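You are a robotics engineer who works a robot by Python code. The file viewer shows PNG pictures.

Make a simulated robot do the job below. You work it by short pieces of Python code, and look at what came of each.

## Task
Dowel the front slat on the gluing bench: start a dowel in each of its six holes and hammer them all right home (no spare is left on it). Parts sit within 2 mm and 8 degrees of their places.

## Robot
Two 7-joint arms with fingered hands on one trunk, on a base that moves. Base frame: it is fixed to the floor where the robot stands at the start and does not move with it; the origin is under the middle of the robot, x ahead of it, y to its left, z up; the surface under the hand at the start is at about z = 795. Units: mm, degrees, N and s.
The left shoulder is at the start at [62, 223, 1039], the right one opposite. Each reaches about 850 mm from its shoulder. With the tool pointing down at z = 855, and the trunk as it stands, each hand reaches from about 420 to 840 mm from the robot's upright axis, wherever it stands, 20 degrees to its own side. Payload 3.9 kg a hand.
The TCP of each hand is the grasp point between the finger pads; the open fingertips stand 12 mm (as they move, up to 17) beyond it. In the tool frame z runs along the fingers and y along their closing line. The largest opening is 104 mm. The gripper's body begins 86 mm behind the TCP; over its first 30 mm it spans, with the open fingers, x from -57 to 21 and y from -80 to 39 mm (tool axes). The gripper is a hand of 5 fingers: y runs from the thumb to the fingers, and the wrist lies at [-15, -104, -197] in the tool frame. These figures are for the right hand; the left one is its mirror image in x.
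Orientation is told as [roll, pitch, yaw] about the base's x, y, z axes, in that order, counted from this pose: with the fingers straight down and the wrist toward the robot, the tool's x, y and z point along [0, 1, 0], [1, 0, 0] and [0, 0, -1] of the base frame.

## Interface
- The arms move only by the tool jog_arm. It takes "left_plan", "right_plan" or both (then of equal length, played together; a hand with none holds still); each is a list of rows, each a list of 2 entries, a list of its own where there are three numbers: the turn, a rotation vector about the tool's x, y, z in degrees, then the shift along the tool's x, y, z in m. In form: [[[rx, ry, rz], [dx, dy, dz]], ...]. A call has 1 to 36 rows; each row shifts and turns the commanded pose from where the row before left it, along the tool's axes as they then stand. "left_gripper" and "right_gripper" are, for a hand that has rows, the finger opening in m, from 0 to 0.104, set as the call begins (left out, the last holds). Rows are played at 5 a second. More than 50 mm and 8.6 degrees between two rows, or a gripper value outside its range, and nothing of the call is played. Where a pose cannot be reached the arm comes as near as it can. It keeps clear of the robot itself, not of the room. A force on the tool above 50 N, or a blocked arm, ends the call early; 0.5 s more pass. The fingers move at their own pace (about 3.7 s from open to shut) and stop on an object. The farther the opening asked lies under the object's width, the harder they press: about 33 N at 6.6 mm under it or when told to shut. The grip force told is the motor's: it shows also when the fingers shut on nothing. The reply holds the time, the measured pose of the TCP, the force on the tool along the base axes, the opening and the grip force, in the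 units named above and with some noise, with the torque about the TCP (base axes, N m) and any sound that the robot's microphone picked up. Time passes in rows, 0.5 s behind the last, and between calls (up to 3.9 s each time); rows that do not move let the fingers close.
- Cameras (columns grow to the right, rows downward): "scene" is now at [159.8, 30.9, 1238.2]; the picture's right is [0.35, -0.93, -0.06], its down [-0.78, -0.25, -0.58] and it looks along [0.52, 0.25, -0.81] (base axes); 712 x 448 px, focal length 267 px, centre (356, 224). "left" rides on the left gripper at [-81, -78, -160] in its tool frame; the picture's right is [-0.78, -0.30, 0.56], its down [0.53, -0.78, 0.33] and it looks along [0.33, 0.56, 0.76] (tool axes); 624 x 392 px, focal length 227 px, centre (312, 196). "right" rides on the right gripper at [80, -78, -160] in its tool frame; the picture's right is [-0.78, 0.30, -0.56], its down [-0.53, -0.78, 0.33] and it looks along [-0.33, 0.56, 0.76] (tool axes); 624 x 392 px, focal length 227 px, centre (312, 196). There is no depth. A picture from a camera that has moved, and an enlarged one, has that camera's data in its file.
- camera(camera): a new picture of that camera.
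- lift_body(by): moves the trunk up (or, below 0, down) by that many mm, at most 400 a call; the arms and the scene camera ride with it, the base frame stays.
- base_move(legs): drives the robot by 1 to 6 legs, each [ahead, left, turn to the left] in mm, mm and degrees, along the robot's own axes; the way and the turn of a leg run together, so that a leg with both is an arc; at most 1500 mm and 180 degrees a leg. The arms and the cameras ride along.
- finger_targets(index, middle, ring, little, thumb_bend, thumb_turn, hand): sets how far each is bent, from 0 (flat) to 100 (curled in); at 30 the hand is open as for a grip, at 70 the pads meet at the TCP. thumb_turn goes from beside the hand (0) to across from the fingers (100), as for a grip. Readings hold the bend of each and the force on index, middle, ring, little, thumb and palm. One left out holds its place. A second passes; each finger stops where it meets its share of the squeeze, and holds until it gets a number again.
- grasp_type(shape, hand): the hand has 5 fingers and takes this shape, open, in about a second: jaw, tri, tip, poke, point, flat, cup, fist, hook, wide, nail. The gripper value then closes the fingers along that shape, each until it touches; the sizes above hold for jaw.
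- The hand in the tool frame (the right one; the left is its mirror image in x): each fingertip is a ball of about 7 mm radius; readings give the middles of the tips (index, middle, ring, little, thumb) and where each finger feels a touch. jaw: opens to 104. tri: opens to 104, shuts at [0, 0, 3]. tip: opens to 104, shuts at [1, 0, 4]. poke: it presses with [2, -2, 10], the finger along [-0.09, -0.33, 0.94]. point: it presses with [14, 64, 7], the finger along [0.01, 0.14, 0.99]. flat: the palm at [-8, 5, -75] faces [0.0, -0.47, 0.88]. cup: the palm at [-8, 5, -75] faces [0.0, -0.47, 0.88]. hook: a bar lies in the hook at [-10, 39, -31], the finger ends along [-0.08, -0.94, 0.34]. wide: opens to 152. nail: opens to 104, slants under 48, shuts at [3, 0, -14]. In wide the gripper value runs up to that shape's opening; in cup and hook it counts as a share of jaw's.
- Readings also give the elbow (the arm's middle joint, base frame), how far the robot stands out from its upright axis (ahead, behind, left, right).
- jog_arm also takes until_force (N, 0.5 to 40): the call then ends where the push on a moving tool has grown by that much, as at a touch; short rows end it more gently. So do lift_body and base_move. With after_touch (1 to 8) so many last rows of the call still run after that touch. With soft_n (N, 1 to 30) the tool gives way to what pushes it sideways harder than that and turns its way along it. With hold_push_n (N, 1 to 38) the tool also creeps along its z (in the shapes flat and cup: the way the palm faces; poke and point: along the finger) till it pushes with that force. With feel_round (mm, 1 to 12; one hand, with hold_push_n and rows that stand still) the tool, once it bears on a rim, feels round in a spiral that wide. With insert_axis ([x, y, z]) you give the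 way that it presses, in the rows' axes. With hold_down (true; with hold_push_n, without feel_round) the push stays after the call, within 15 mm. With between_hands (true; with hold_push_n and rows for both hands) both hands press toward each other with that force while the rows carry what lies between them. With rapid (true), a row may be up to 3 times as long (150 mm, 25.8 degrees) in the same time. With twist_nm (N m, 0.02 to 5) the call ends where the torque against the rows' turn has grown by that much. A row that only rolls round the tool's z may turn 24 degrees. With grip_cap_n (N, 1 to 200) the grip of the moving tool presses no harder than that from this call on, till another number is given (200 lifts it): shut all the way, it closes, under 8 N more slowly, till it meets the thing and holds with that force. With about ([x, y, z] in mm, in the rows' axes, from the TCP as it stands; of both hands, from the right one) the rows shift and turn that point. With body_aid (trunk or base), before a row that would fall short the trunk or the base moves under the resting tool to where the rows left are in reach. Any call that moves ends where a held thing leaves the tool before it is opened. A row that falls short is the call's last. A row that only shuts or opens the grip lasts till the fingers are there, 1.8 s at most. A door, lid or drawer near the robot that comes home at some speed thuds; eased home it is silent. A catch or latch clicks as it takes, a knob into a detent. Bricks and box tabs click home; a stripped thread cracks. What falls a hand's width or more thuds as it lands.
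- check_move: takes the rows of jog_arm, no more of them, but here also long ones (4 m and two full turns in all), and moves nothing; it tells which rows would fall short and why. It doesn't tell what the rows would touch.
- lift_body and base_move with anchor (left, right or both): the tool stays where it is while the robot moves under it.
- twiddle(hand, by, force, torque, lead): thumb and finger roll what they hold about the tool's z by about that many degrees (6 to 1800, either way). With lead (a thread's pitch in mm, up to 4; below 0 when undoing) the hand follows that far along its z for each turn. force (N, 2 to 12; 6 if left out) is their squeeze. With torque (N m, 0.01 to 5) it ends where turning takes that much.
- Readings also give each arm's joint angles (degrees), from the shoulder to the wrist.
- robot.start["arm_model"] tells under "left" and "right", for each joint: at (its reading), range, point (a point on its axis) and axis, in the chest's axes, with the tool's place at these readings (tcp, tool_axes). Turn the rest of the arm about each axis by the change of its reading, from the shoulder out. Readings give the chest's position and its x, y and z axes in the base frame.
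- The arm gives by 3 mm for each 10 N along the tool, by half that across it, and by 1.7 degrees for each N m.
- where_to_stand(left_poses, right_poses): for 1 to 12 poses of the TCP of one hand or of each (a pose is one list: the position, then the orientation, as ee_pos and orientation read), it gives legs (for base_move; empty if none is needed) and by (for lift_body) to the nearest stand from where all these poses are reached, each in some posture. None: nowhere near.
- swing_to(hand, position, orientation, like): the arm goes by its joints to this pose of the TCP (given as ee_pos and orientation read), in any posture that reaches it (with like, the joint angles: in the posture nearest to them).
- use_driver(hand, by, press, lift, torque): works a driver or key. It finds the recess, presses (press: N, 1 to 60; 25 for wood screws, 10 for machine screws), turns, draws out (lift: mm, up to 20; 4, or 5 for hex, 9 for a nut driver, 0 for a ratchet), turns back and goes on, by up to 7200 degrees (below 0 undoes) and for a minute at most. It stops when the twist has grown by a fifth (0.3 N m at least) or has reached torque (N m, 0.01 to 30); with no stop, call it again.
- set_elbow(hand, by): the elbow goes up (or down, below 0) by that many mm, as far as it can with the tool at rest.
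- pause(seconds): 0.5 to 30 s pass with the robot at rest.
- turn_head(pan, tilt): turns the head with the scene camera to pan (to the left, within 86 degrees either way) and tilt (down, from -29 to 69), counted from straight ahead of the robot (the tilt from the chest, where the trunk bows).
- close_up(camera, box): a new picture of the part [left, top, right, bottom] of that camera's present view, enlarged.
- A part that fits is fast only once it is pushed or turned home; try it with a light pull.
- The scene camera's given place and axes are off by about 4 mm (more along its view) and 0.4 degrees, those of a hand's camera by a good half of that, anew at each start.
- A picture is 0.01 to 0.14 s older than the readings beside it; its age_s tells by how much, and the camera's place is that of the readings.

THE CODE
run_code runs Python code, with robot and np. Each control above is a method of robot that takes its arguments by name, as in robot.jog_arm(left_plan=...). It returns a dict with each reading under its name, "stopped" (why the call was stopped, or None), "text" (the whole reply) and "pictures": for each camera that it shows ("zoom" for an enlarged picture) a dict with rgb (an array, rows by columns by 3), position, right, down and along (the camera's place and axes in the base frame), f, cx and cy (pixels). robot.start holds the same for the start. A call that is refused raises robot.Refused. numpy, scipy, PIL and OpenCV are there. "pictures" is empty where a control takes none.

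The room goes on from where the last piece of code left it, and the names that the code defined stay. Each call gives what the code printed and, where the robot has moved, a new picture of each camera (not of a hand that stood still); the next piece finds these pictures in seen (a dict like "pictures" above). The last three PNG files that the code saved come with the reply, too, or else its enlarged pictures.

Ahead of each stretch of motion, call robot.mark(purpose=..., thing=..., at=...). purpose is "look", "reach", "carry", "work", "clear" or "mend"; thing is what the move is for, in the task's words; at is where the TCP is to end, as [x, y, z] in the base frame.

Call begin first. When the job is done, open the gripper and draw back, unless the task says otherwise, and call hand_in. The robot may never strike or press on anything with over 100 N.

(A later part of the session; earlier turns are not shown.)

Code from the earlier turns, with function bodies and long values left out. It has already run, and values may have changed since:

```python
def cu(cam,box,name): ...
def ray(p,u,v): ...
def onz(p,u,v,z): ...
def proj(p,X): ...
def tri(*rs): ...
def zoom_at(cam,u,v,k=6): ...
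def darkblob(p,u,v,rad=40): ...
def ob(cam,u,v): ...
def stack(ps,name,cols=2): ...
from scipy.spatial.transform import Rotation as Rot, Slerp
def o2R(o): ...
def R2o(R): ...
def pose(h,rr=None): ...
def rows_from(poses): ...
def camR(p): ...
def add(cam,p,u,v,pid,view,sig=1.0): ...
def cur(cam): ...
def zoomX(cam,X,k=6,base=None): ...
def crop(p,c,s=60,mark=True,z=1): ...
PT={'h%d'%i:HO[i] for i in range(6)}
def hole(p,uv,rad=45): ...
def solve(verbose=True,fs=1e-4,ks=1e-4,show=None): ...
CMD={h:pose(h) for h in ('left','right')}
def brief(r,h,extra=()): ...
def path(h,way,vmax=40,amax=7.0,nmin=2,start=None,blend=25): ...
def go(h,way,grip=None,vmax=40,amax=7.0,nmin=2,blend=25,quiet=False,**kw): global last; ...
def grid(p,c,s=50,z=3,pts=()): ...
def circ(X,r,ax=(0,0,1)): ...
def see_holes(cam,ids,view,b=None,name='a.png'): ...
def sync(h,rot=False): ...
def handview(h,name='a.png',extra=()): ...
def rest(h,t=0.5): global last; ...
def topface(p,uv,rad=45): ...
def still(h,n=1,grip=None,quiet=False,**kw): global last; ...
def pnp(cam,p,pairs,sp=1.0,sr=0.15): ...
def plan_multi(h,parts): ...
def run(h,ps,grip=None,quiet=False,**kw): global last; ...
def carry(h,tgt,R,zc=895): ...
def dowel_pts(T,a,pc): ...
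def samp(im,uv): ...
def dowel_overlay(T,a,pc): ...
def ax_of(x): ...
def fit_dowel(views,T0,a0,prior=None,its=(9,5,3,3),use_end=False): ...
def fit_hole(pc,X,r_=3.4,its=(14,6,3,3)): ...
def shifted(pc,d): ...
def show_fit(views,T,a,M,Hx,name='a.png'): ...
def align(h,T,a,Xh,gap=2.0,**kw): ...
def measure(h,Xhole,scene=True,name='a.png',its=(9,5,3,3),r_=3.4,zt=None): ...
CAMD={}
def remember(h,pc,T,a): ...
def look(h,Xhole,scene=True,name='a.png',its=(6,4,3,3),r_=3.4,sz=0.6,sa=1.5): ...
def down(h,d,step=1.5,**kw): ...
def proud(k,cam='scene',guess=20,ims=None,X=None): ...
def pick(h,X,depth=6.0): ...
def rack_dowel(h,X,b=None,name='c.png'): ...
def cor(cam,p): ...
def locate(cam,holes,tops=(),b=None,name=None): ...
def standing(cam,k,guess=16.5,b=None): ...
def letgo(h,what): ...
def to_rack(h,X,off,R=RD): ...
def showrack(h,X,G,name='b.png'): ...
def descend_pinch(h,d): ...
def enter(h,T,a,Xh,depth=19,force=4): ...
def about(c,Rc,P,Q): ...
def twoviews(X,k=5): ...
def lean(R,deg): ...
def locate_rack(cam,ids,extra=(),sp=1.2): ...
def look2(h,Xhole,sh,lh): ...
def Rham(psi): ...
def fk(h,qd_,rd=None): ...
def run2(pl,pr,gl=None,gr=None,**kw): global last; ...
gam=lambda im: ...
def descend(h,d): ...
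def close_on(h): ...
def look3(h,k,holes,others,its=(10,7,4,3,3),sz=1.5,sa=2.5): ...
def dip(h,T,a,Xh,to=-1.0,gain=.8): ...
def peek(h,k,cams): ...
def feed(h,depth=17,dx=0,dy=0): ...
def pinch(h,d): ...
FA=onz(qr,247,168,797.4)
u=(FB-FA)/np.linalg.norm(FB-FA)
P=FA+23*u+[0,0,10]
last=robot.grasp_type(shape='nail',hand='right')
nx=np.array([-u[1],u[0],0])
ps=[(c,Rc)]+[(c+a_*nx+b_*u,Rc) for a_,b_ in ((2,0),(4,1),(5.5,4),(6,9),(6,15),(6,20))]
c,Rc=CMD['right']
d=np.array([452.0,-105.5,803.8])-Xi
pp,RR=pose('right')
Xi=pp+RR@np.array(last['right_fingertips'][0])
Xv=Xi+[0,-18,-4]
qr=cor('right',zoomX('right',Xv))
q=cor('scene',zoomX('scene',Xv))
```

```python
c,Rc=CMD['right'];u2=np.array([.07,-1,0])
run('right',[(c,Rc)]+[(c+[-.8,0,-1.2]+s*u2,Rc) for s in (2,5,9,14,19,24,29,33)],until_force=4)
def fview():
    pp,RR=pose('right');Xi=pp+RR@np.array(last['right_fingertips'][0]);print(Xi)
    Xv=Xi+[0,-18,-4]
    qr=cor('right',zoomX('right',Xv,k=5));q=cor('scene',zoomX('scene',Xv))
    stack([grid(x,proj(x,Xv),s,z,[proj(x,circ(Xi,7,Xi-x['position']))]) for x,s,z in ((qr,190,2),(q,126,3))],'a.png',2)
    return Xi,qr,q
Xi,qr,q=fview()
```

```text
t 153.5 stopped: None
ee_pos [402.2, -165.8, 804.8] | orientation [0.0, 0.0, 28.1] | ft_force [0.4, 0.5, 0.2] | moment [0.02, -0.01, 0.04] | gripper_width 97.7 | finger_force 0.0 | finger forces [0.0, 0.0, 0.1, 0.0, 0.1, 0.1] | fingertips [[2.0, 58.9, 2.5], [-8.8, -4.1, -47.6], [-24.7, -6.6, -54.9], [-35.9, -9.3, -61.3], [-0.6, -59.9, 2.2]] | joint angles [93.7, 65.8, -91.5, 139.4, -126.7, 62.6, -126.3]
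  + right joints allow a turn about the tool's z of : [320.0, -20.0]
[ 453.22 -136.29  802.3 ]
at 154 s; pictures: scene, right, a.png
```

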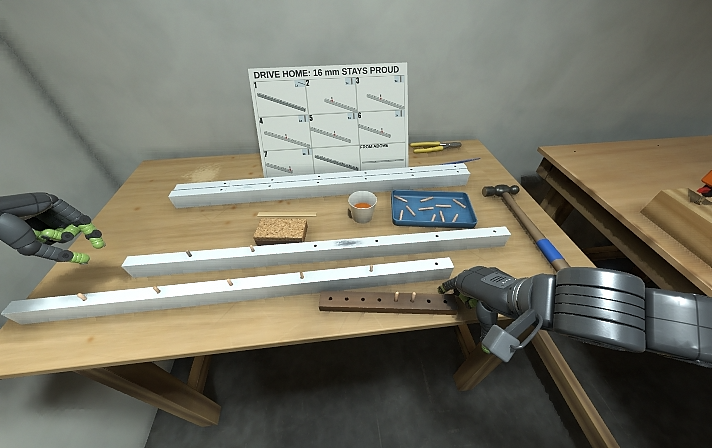

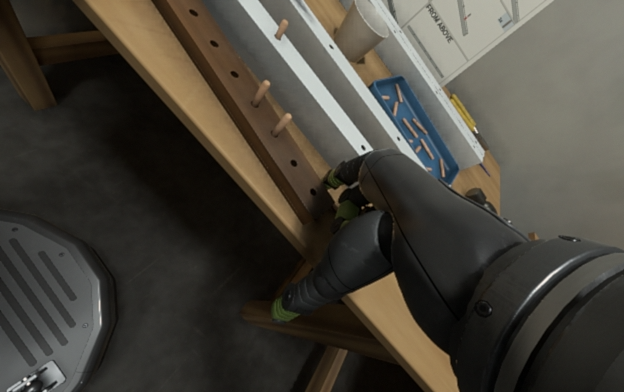

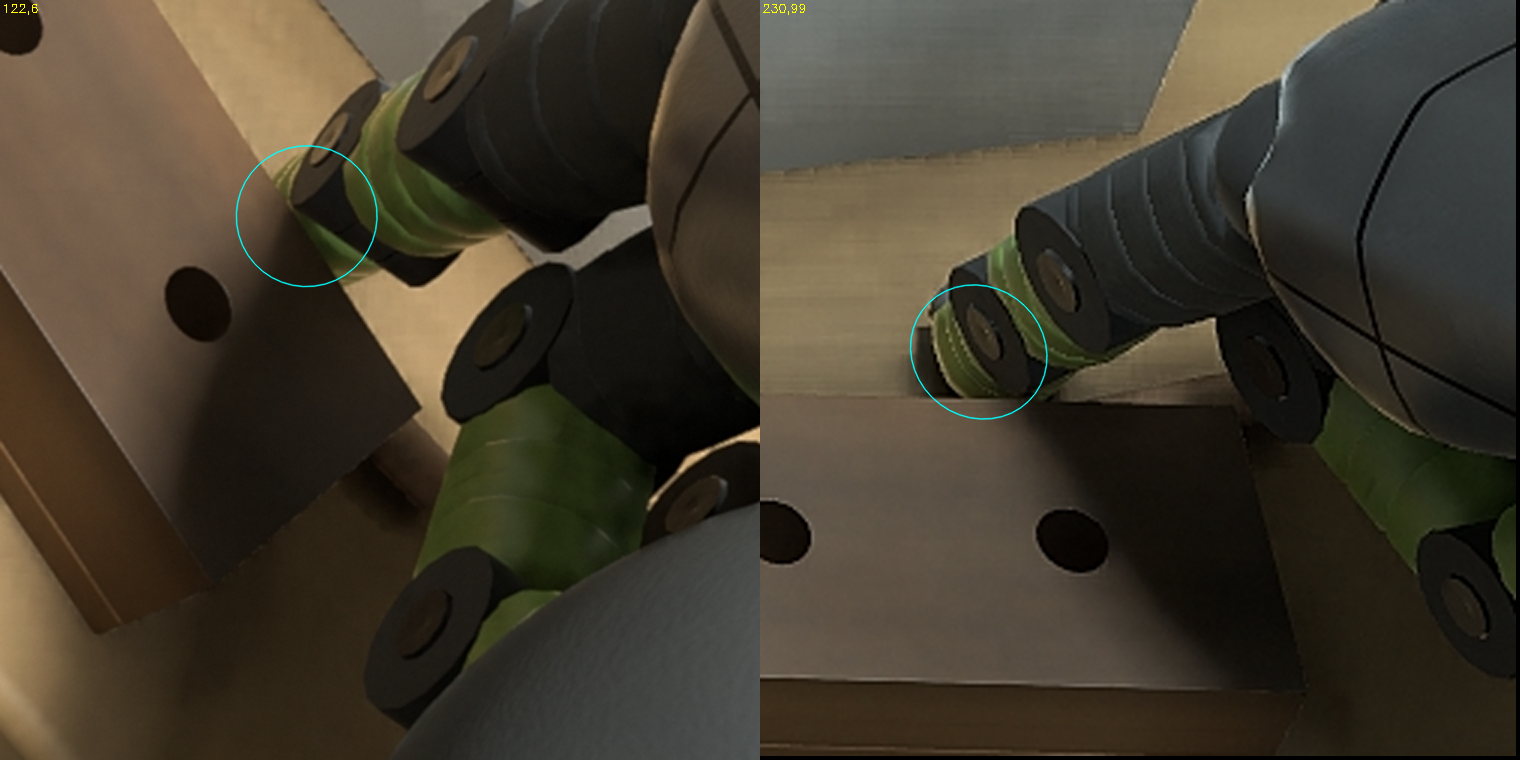

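```python
c,Rc=CMD['right'];u2=np.array([.17,-.985,0])
run('right',[(c,Rc),(c+[-1.5,1.5,0],Rc)]+[(c+[-3.0,0,0]+s*u2,Rc) for s in (-1,2,6,11,16,21,25)],until_force=4)
Xi,qr,q=fview()
```

```text
t 158.0 stopped: None
ee_pos [404.1, -191.4, 805.9] | orientation [0.0, -0.1, 28.1] | ft_force [0.1, 0.7, 0.6] | moment [0.01, -0.07, 0.01] | gripper_width 97.7 | finger_force 0.0 | finger forces [0.0, 0.1, 0.1, 0.1, 0.1, 0.0] | fingertips [[2.0, 58.9, 2.5], [-8.8, -4.1, -47.6], [-24.7, -6.6, -54.9], [-35.9, -9.3, -61.3], [-0.6, -59.9, 2.2]] | joint angles [93.5, 70.9, -91.2, 138.7, -124.1, 59.4, -131.9]
  + right joints allow a turn about the tool's z of : [320.0, -20.0]
[ 455.12 -161.89  803.5 ]
at 158 s; pictures: scene, right, a.png
```

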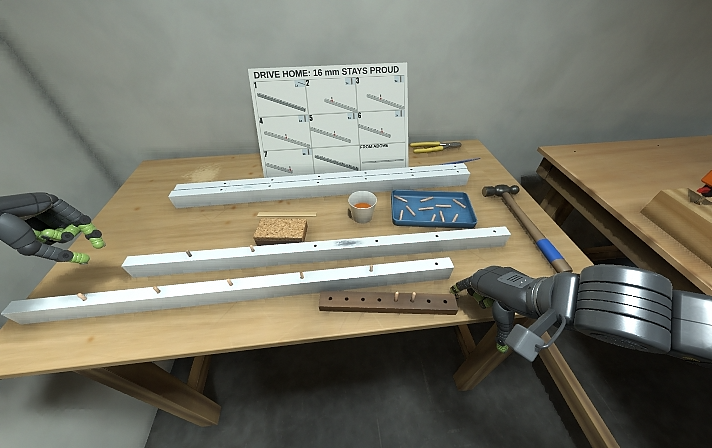

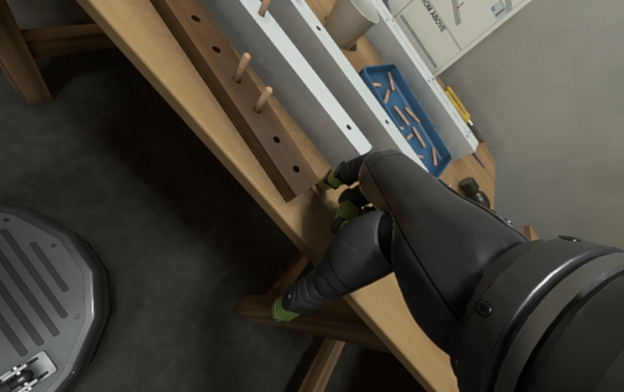

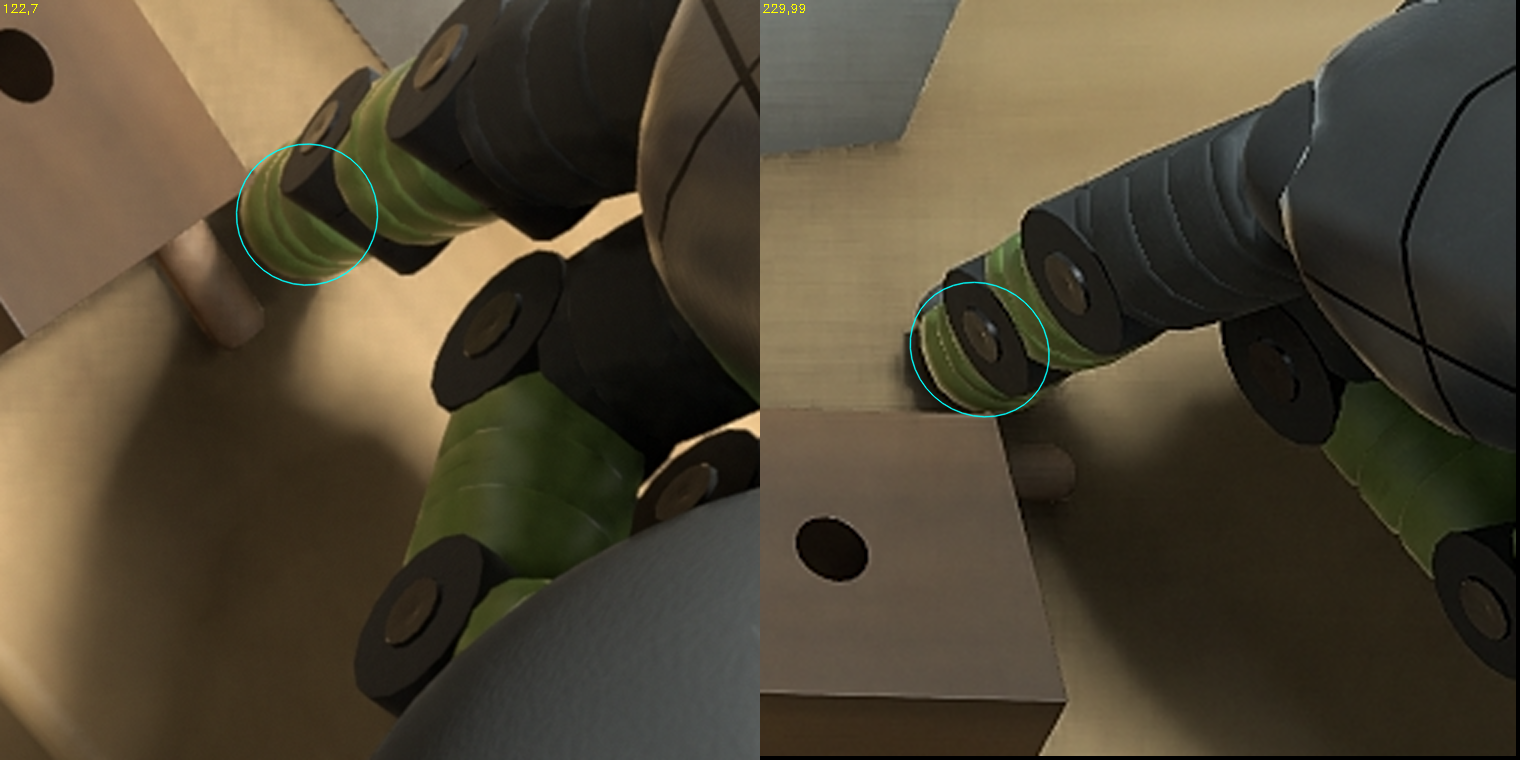

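```python
o=np.array([229,99])
print('dowel end',onz(q,*(o+np.array([310,472])/3),797.4),'rack corners',onz(q,*(o+np.array([237,413])/3),812.4),onz(q,*(o+np.array([307,702])/3),812.4))
c,Rc=CMD['right'];pp,RR=pose('right');off=c-pp;ti=np.array([0.3,58.4,2.2])
Rp=o2R([0,9,12])
def at_tip(X,R): return (np.array(X,float)-R@ti+off,R)
ps=plan_multi('right',[([(c+[2,0,13],Rc),at_tip([452,-127,817],Rp),at_tip([450.6,-127,803.8],Rp)],dict(vmax=10,amax=4,blend=6))])
ck=robot.check_move(right_plan=rows_from(ps+[at_tip([450.3,-155,803],Rp)]))['text'];print(ck);assert ck.startswith('every')
run('right',ps,until_force=4)
Xi,qr,q=fview()
```

```text
dowel end [ 444.39 -170.73  797.4 ] rack corners [ 441.95 -158.83  812.4 ] [ 409.63 -159.01  812.4 ]
every row is in reach
right fingertips at the last pose, as now bent (base frame): [[451.0, -152.0, 802.0], [399.0, -174.0, 860.0], [401.0, -190.0, 868.0], [403.0, -201.0, 875.0], [336.0, -178.0, 820.0]]
t 164.2 stopped: None
ee_pos [394.0, -137.1, 813.2] | orientation [-0.1, 8.8, 12.2] | ft_force [-0.8, 0.1, 0.1] | moment [-0.01, 0.0, 0.0] | gripper_width 97.7 | finger_force 0.0 | finger forces [0.0, 0.0, 0.0, 0.0, 0.0, 0.1] | fingertips [[2.0, 58.9, 2.5], [-8.8, -4.1, -47.6], [-24.7, -6.6, -54.9], [-35.9, -9.3, -61.3], [-0.6, -59.9, 2.2]] | joint angles [98.4, 51.7, -91.1, 136.9, -120.0, 81.2, -104.6]
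  + right joints allow a turn about the tool's z of : [310.0, -40.0]
[ 450.1  -122.93  801.72]
at 165 s; pictures: scene, right, a.png
```

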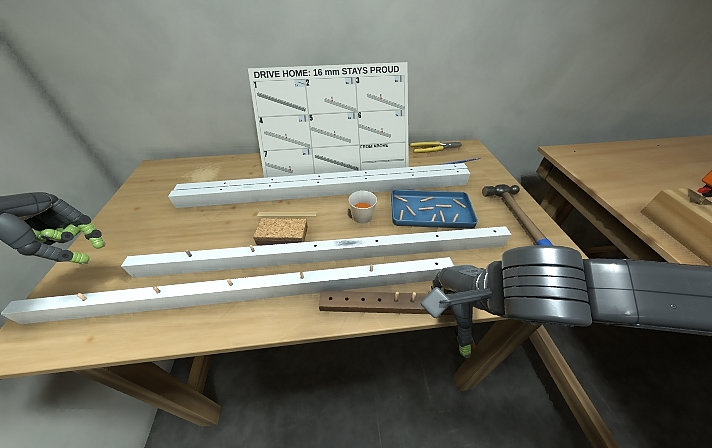

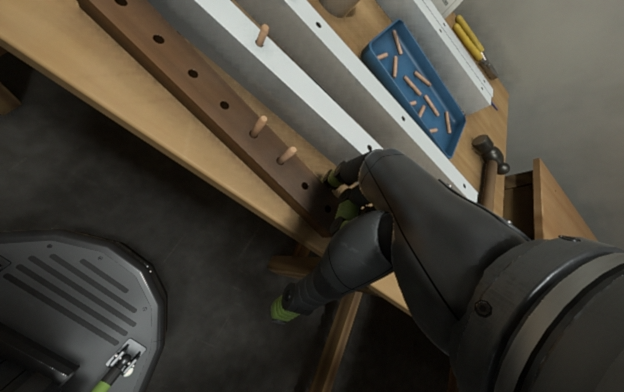

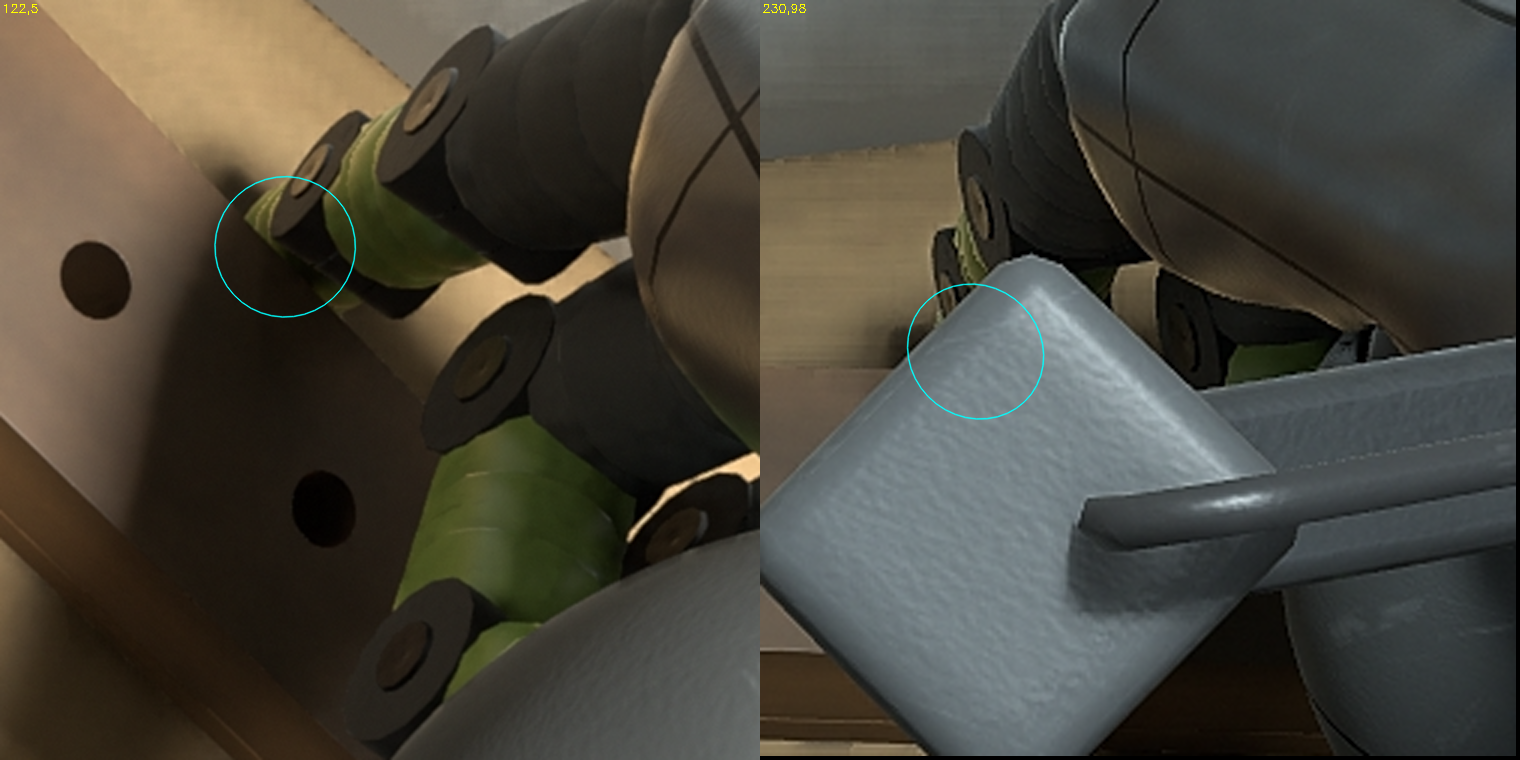

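```python
c,Rc=CMD['right'];u2=np.array([.02,-1,0])
run('right',[(c,Rc)]+[(c+[-.8,0,-.5]+s*u2,Rc) for s in (1,4,8,12,16,20,24,26)],until_force=4)
Xi,qr,q=fview()
```

```text
t 168.6 stopped: None
ee_pos [394.5, -163.9, 813.0] | orientation [0.0, 8.8, 12.2] | ft_force [-0.1, -0.1, 0.0] | moment [0.01, 0.01, 0.04] | gripper_width 97.7 | finger_force 0.0 | finger forces [0.3, 0.0, 0.0, 0.0, 0.0, 0.0] | fingertips [[2.0, 58.9, 2.5], [-8.8, -4.1, -47.6], [-24.7, -6.6, -54.9], [-35.9, -9.3, -61.3], [-0.6, -59.9, 2.2]] | joint angles [98.1, 57.5, -90.9, 137.7, -119.5, 78.9, -109.1]
  + right joints allow a turn about the tool's z of : [310.0, -40.0]
[ 450.6  -149.73  801.52]
at 169 s; pictures: scene, right, a.png
```

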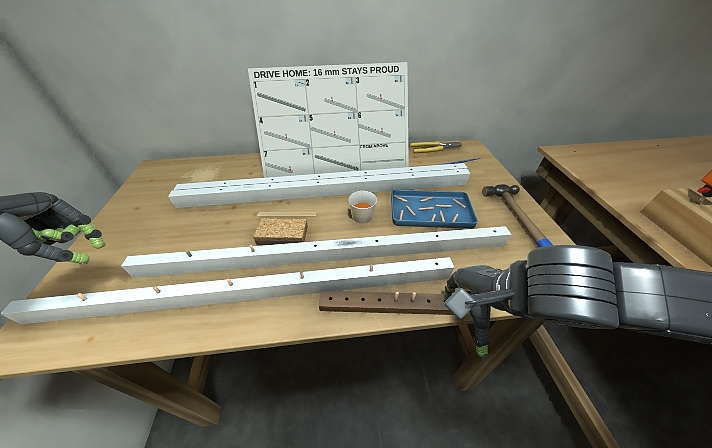

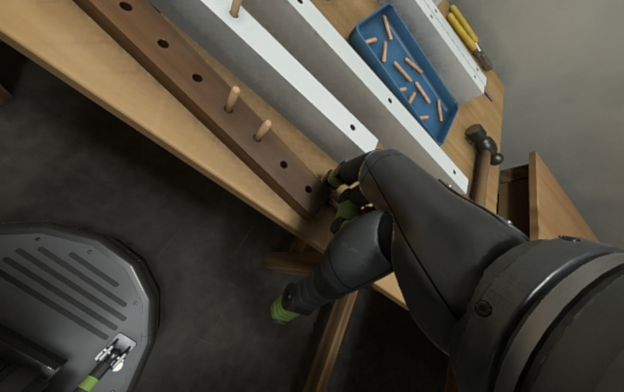

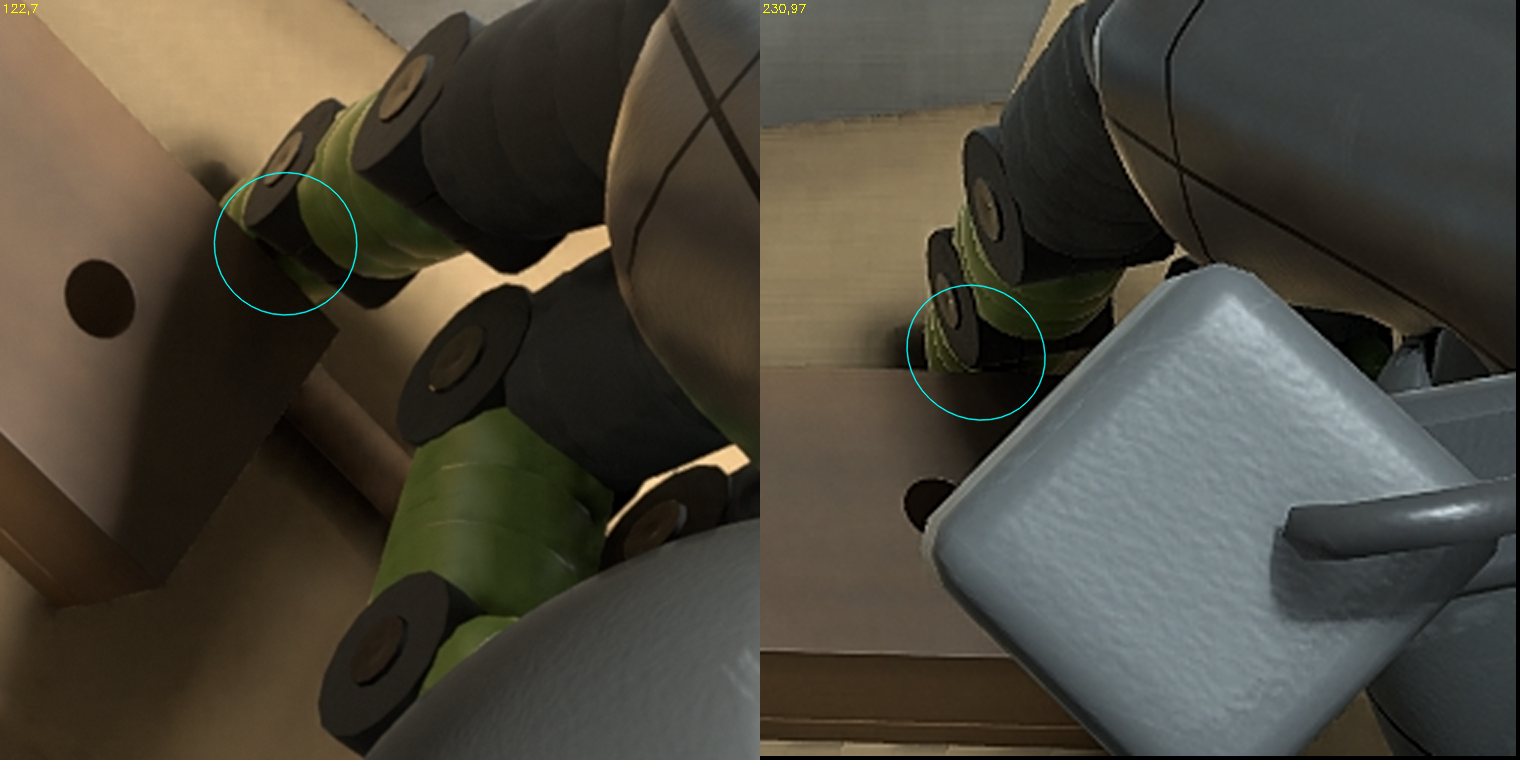

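```python
robot.mark(purpose='mend',thing='stray dowel, picked off the bench',at=[445,-182,790])
c,Rc=CMD['right'];R2=o2R([0,0,2])
go('right',[(c+[1,2,22],Rc),(np.array([412,-186,840.]),o2R([0,5,8])),(np.array([445,-183,838.]),R2),(np.array([445,-183,825.]),R2)],grip=16,vmax=7,amax=3,blend=10)
br=locate('right',['h5','g1','g2','g3']);locate('scene',['g0','g1','g2'])
pp,RR=pose('right');Xv=np.array([445,-179,815.])
qr=cor('right',zoomX('right',Xv,k=4));q=cor('scene',zoomX('scene',Xv))
tips=[pp+RR@np.array(last['right_fingertips'][j]) for j in (0,4)]
stack([grid(x,proj(x,Xv),s,z,[proj(x,circ(X,7,X-x['position'])) for X in tips]) for x,s,z in ((qr,190,2),(q,126,3))],'a.png',2)
```

```text
t 172.9 stopped: None
ee_pos [445.9, -183.0, 825.0] | orientation [-0.2, 0.0, 2.4] | ft_force [0.3, 0.3, -1.0] | moment [0.03, -0.01, 0.0] | gripper_width 16.3 | finger_force 0.1 | finger forces [0.0, 0.0, 0.0, 0.0, 0.0, 0.0] | fingertips [[3.7, 15.2, -14.0], [-8.8, -4.1, -47.6], [-25.2, -7.6, -55.6], [-35.9, -9.3, -61.3], [1.9, -15.5, -14.2]] | joint angles [98.0, 58.3, -91.3, 134.6, -129.4, 79.3, -102.1]
  + right joints allow a turn about the tool's z of : [300.0, -40.0]
located 3 [ 0.15 -0.48 -0.1  -0.02  0.07  0.05] max res px 0.2
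located 3 [-0.05  0.05  0.1   0.01 -0.01 -0.01] max res px 0.1
at 173 s; pictures: scene, right, a.png
```

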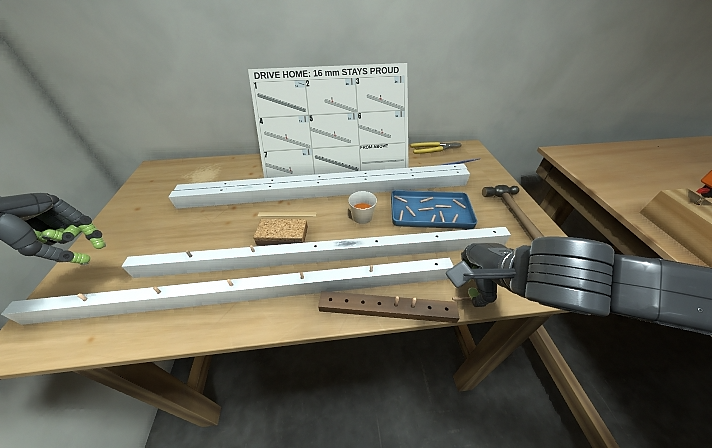

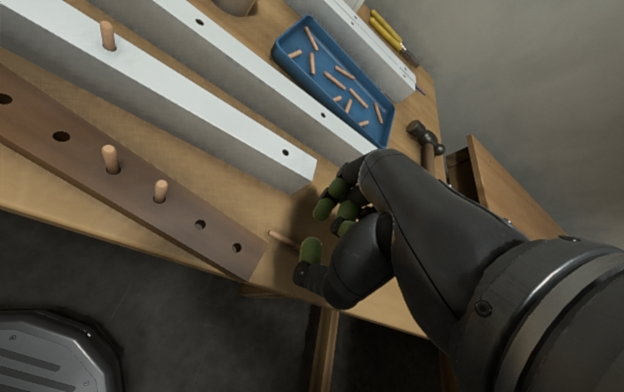

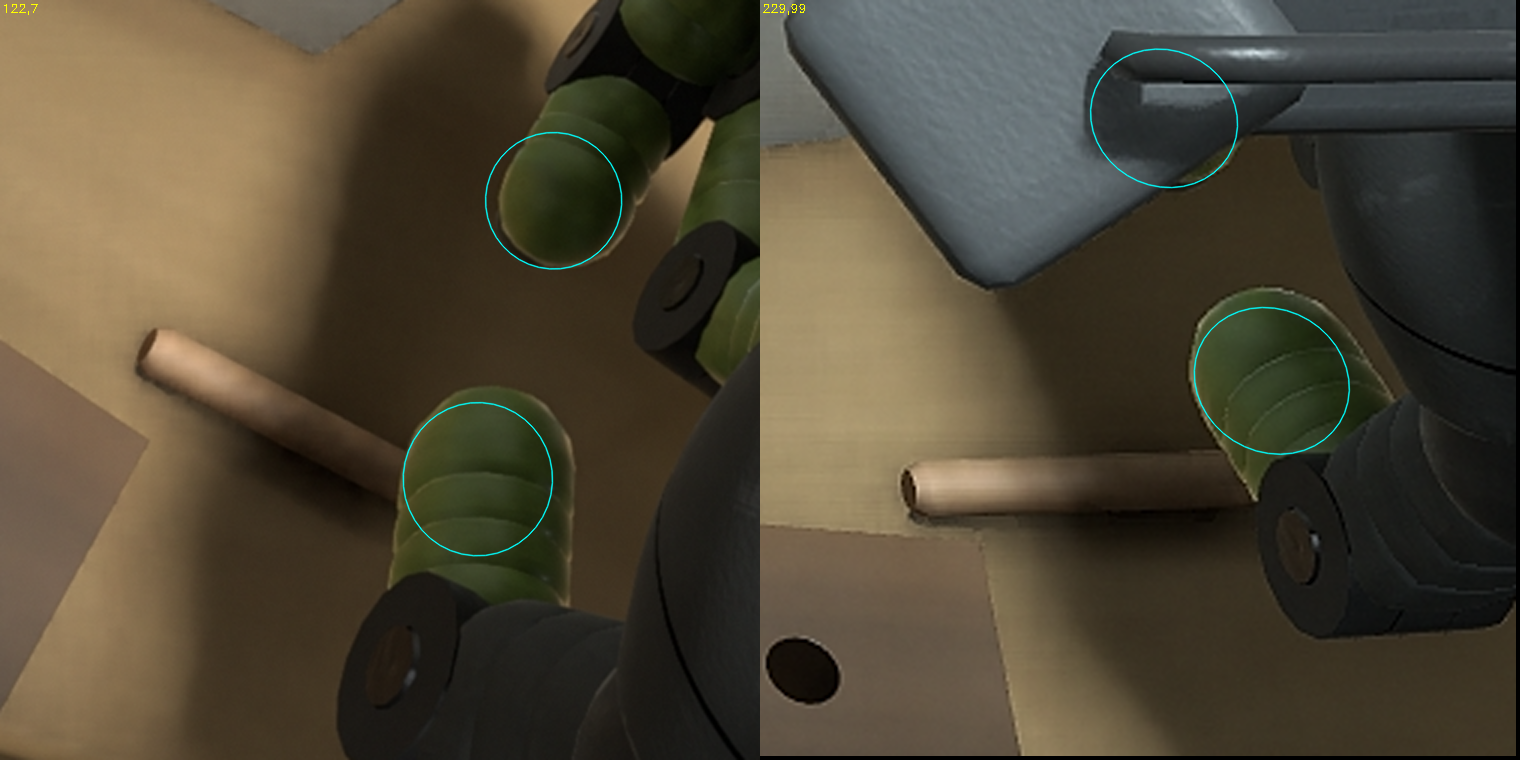

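```python
o=np.array([229,99]);o2=np.array([122,7])
FA,e=tri(ray(q,*(o+np.array([149,490])/3)),ray(qr,*(o2+np.array([147,348])/2)));print(FA,e)
FA=onz(q,*(o+np.array([149,490])/3),797.4);F2=onz(q,*(o+np.array([470,479])/3),797.4);u=(F2-FA)/np.linalg.norm(F2-FA);print(FA,u,onz(qr,*(o2+np.array([147,348])/2),797.4),onz(qr,*(o2+np.array([390,468])/2),797.4))
print('rack corner',onz(q,*(o+np.array([223,544])/3),812.4),onz(qr,*(o2+np.array([149,442])/2),812.4))
zt=pp[2]
Ti=onz(qr,*(o2+np.array([567,198])/2),zt+14.3);Tt=onz(qr,*(o2+np.array([488,472])/2),zt+14.8);print(Ti,Tt,tri(ray(qr,*(o2+np.array([488,472])/2)),ray(q,*(o+np.array([519,372])/3))))
mid=(Ti+Tt)/2;NCr=camR(br).T@(mid-br['position']);print(mid,RR.T@(mid-pp))
b=cor('scene',cur('scene'));q2=cor('scene',zoomX('scene',[415,-110,812],k=4));stack([q2],'a.png',1)
```

```text
[ 441.41 -159.17  797.03] [np.float64(0.2), np.float64(0.2)]
[ 441.25 -158.89  797.4 ] [ 0.09 -1.    0.  ] [ 441.19 -159.21  797.4 ] [ 444.76 -192.17  797.4 ]
rack corner [ 426.55 -159.72  812.4 ] [ 426.65 -159.63  812.4 ]
[ 461.95 -179.79  839.3 ] [ 431.16 -182.14  839.8 ] (array([ 432.07, -183.19,  837.97]), [np.float64(0.1), np.float64(0.1)])
[ 446.55 -180.96  839.55] [  1.96   0.74 -14.56]
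at 173 s; pictures: a.png
```

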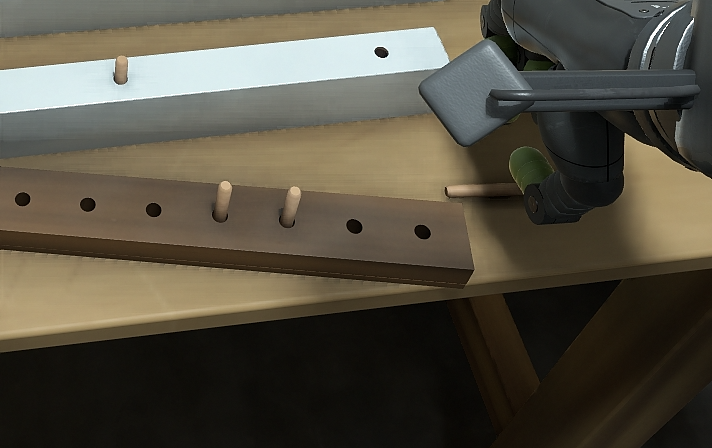

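```python
u=np.array([.1,-.995,0]);u/=np.linalg.norm(u);FA=np.array([441.2,-159.05,797.4])
mid=mid+[.45,-.5,-.9];NCr=camR(br).T@(mid-br['position'])
tg=FA+21*u;tg[2]=807.5
c,Rc=CMD['right'];Q=Rot.from_euler('z',2,degrees=True).as_matrix();d=tg-mid
go('right',[(c+d*[1,1,.35],Q@Rc),(c+d,Q@Rc)],vmax=10,blend=5)
br=locate('right',['h5','g1','g2']);mid=br['position']+camR(br)@NCr;print(mid-tg)
qr=cor('right',zoomX('right',mid,k=5))
stack([grid(qr,proj(qr,mid),190,2,dowel_overlay(FA,u,qr)+[proj(qr,mid),proj(qr,[mid[0],mid[1],797.4])])],'a.png',1)
```

```text
t 174.3 stopped: None
ee_pos [441.6, -180.5, 793.2] | orientation [-0.2, 0.0, 4.1] | ft_force [0.3, 1.0, -0.7] | moment [0.0, 0.01, -0.01] | gripper_width 16.3 | finger_force 0.2 | finger forces [0.0, 0.0, 0.0, 0.0, 0.0, 0.0] | fingertips [[3.7, 15.2, -14.0], [-8.8, -4.1, -47.6], [-25.2, -7.6, -55.6], [-35.9, -9.3, -61.3], [1.9, -15.5, -14.2]] | joint angles [93.8, 58.3, -93.6, 134.6, -135.3, 76.5, -101.7]
  + right joints allow a turn about the tool's z of : [300.0, -40.0]
located 2 [-0.95 -1.2  -0.04 -0.03  0.08 -0.  ] max res px 0.5
[-1.16  0.79  0.44]
at 174 s; pictures: scene, right, a.png
```

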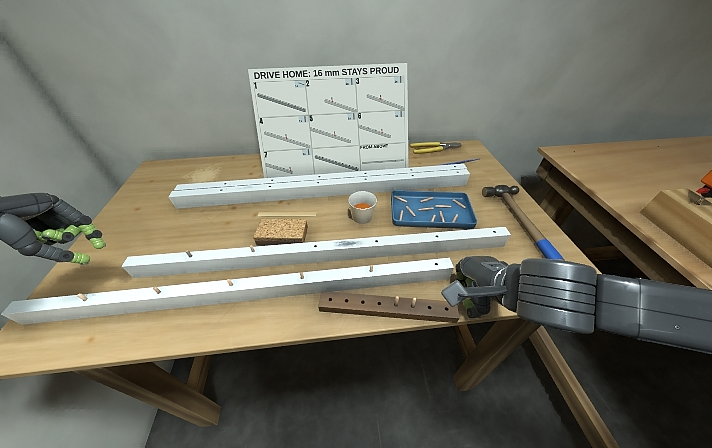

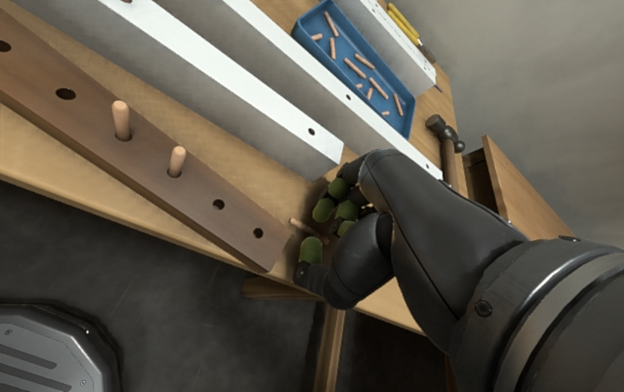

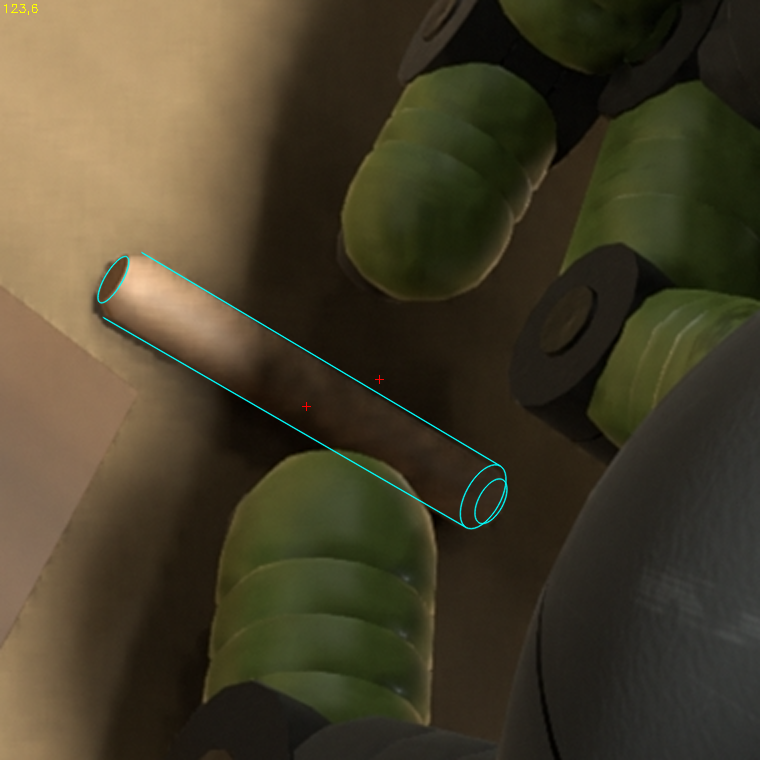

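```python
c,Rc=CMD['right']
run('right',[(c,Rc)]+[(c+[1.2,-.5,0],Rc)]*8,hold_push_n=3)
still('right',10,grip=0,grip_cap_n=5,hold_push_n=3)
sync('right')
qr=cor('right',zoomX('right',mid,k=5));im0=grid(qr,proj(qr,mid),190,2)
down('right',-9,step=4.5)
br=locate('right',['h5','g1','g2']);mid=br['position']+camR(br)@NCr;print(mid)
qr=cor('right',zoomX('right',mid,k=5));q=cor('scene',zoomX('scene',mid))
stack([im0,grid(qr,proj(qr,mid),190,2)],'a.png',2);stack([grid(q,proj(q,mid),126,3)],'b.png',1)
```

```text
t 176.0 stopped: None
ee_pos [443.3, -180.4, 788.1] | orientation [-0.2, -0.2, 4.0] | ft_force [0.9, 0.6, 3.2] | moment [0.03, -0.03, 0.01] | gripper_width 16.4 | finger_force 0.1 | finger forces [2.9, 0.0, 0.0, 0.0, 0.3, 0.0] | fingertips [[3.7, 15.2, -14.0], [-8.8, -4.1, -47.6], [-25.2, -7.6, -55.6], [-35.9, -9.3, -61.3], [1.9, -15.5, -14.2]] | joint angles [92.8, 58.4, -94.0, 134.1, -136.7, 75.6, -101.5]
  + left_mean force : [0.04, 0.04, -0.16]
  + right_mean force : [0.27, -0.1, 0.98]
  + right_touch : [[5.3, 17.6, -6.5], None, None, None, None]
  + right joints allow a turn about the tool's z of : [300.0, -40.0]
t 179.2 stopped: None
ee_pos [443.0, -180.3, 788.5] | orientation [-0.2, 0.0, 4.0] | ft_force [0.1, 0.4, 2.3] | moment [0.04, -0.03, 0.02] | gripper_width 1.9 | finger_force 4.5 | finger forces [5.7, 0.0, 0.0, 0.0, 4.4, 0.0] | fingertips [[4.2, 6.2, -14.5], [-9.2, -2.9, -56.3], [-25.5, -6.2, -64.5], [-35.8, -6.0, -69.7], [3.3, -10.3, -15.8]] | joint angles [92.9, 58.3, -93.9, 134.2, -136.4, 75.8, -101.6]
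  + left_mean force : [-0.04, -0.04, 0.09]
  + right_mean force : [0.71, 0.05, 2.64]
  + right_touch : [[2.6, 3.7, -7.5], None, None, None, [-0.3, -4.7, -8.5]]
  + right joints allow a turn about the tool's z of : [300.0, -40.0]
t 180.0 stopped: None
ee_pos [442.4, -181.0, 795.9] | orientation [-0.2, 0.0, 4.0] | ft_force [-0.3, 0.8, -0.2] | moment [0.0, 0.01, -0.01] | gripper_width 1.4 | finger_force 5.2 | finger forces [3.0, 0.0, 0.0, 0.0, 3.6, 0.1] | fingertips [[4.2, 6.2, -14.5], [-9.2, -2.9, -56.3], [-25.5, -6.2, -64.5], [-35.8, -6.0, -69.7], [3.3, -10.3, -15.8]] | joint angles [93.8, 58.5, -93.3, 134.5, -135.0, 76.4, -102.0]
  + right_touch : [[-0.4, 0.8, -9.2], None, None, None, [-0.1, -4.8, -8.4]]
  + right joints allow a turn about the tool's z of : [300.0, -40.0]
located 2 [-0.26 -0.63 -0.49 -0.06 -0.02 -0.03] max res px 0.2
[ 441.93 -179.87  808.89]
at 180 s; pictures: scene, right, a.png, b.png
```

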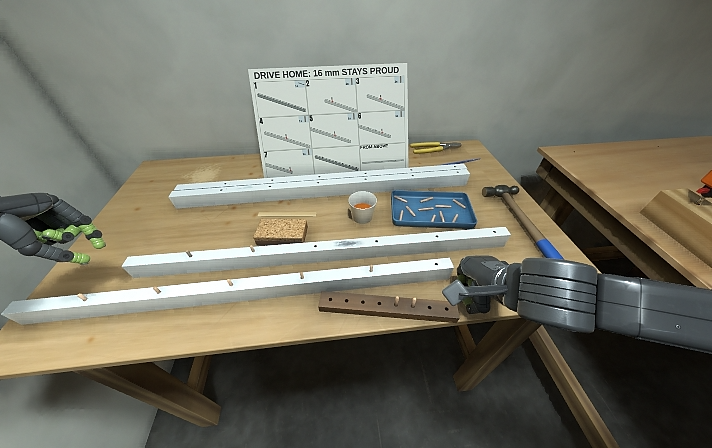

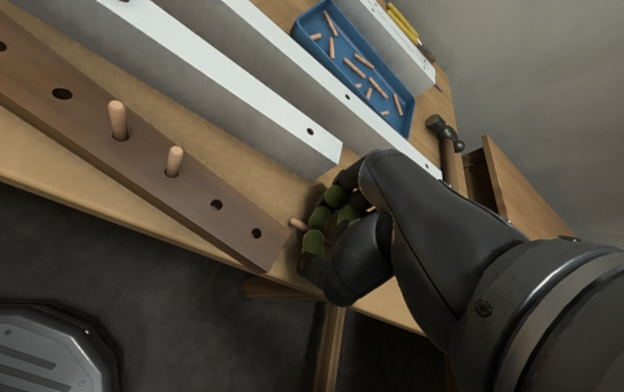

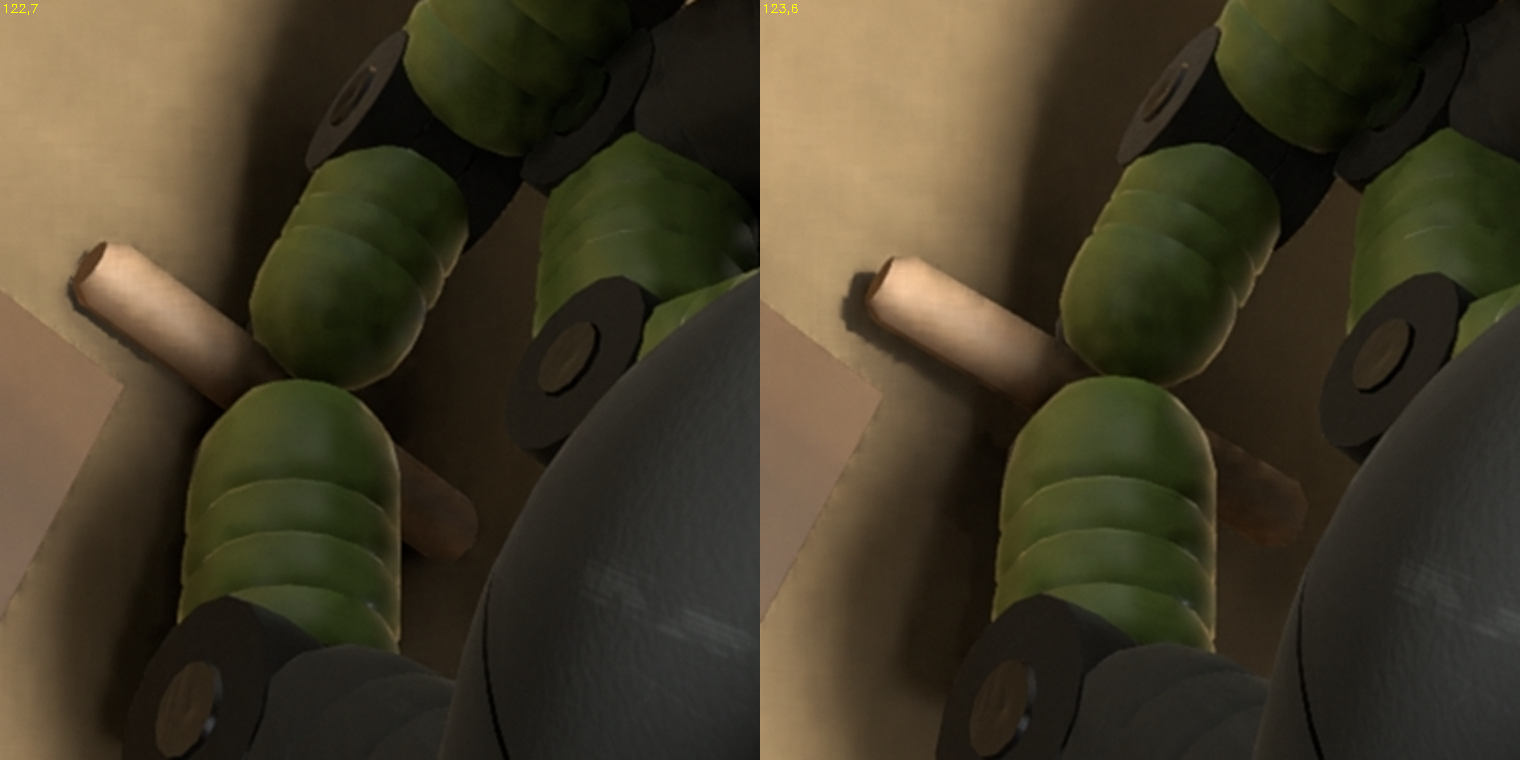

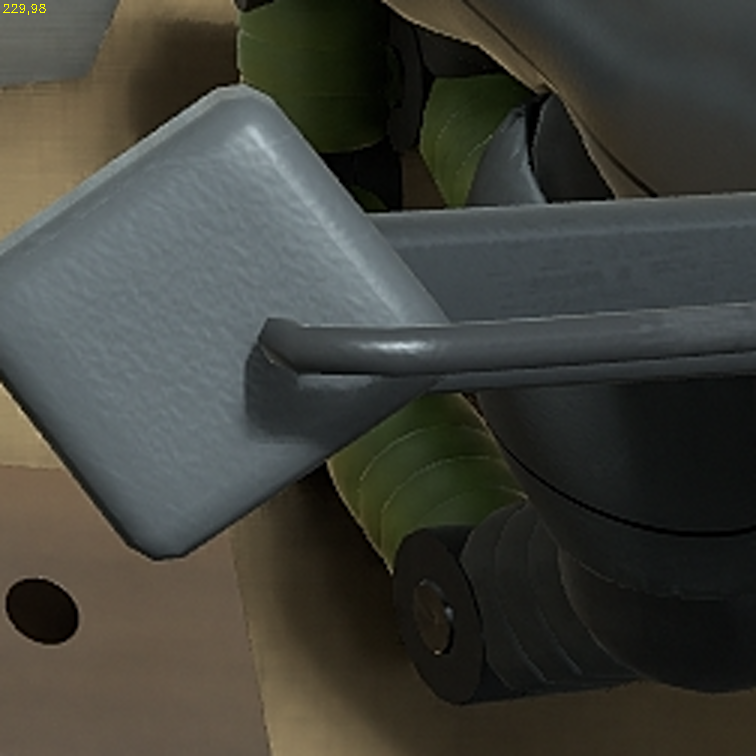

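```python
o2=np.array([123,6]);pp,RR=pose('right')
Ah=onz(qr,*(o2+np.array([120,279])/2),mid[2]-5.3);Bh=onz(qr,*(o2+np.array([530,527])/2),mid[2]-5.3);print(Ah,Bh,np.linalg.norm(Ah-Bh))
ah=(Bh-Ah)/np.linalg.norm(Bh-Ah);Cm=(Ah+Bh)/2;remember('right',qr,Ah,ah)
sdir=PT['h5']-PT['h0'];sdir/=np.linalg.norm(sdir);send=np.array([499.8,-159.7,834])
Q=Rot.align_vectors([sdir],[ah])[0].as_matrix();c,Rc=CMD['right']
tgt=send-4*sdir+[0,0,3+4]
c1=tgt+Q@(pp-Cm)+(c-pp)
robot.mark(purpose='mend',thing='stray dowel, laid with an overhang for a new grip',at=[float(x) for x in c1-[0,0,4]])
go('right',[(c+[0,0,44],Rc),(c1+[0,0,8],Q@Rc),(c1,Q@Rc)],vmax=14,blend=10)
br=locate('right',['h5','g1','g2'])
T0=br['position']+camR(br)@CAMD['right'][0];a0=camR(br)@CAMD['right'][1];print(T0,a0,T0+20*a0-tgt)
qr=cor('right',zoomX('right',T0+20*a0,k=5));q=cor('scene',zoomX('scene',T0+20*a0))
nn=np.array([-sdir[1],sdir[0],0]);edge=np.array([send-50*sdir-12.1*nn,send-12.1*nn,send+12.1*nn,send+12.1*nn-50*sdir])
stack([grid(x,proj(x,T0+20*a0),s,z,dowel_overlay(T0,a0,x)+[proj(x,edge)]) for x,s,z in ((qr,190,2),(q,126,3))],'a.png',2)
```

```text
[ 438.51 -158.46  803.59] [ 442.15 -200.88  803.59] 42.56993733031177
t 182.3 stopped: None
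ee_pos [500.7, -156.4, 833.1] | orientation [-0.2, 0.1, 8.8] | ft_force [-0.1, -0.2, -0.4] | moment [-0.03, 0.0, 0.06] | gripper_width 0.7 | finger_force 4.8 | finger forces [3.5, 0.0, 0.1, 0.0, 4.2, 0.0] | fingertips [[4.2, 6.2, -14.5], [-9.2, -2.9, -56.3], [-25.1, -4.4, -64.1], [-35.8, -6.0, -69.7], [3.3, -10.3, -15.8]] | joint angles [97.8, 51.5, -88.8, 122.4, -125.5, 73.7, -113.2]
  + right_touch : [[0.4, 0.7, -9.4], None, None, None, [2.5, -4.3, -8.4]]
  + right joints allow a turn about the tool's z of : [310.0, -40.0]
located 3 [ 0.91 -0.17 -1.07 -0.02  0.03 -0.01] max res px 0.2
[ 496.71 -134.01  841.47] [ 0.17 -0.99 -0.  ] [0.99 2.03 0.45]
at 182 s; pictures: scene, right, a.png
```

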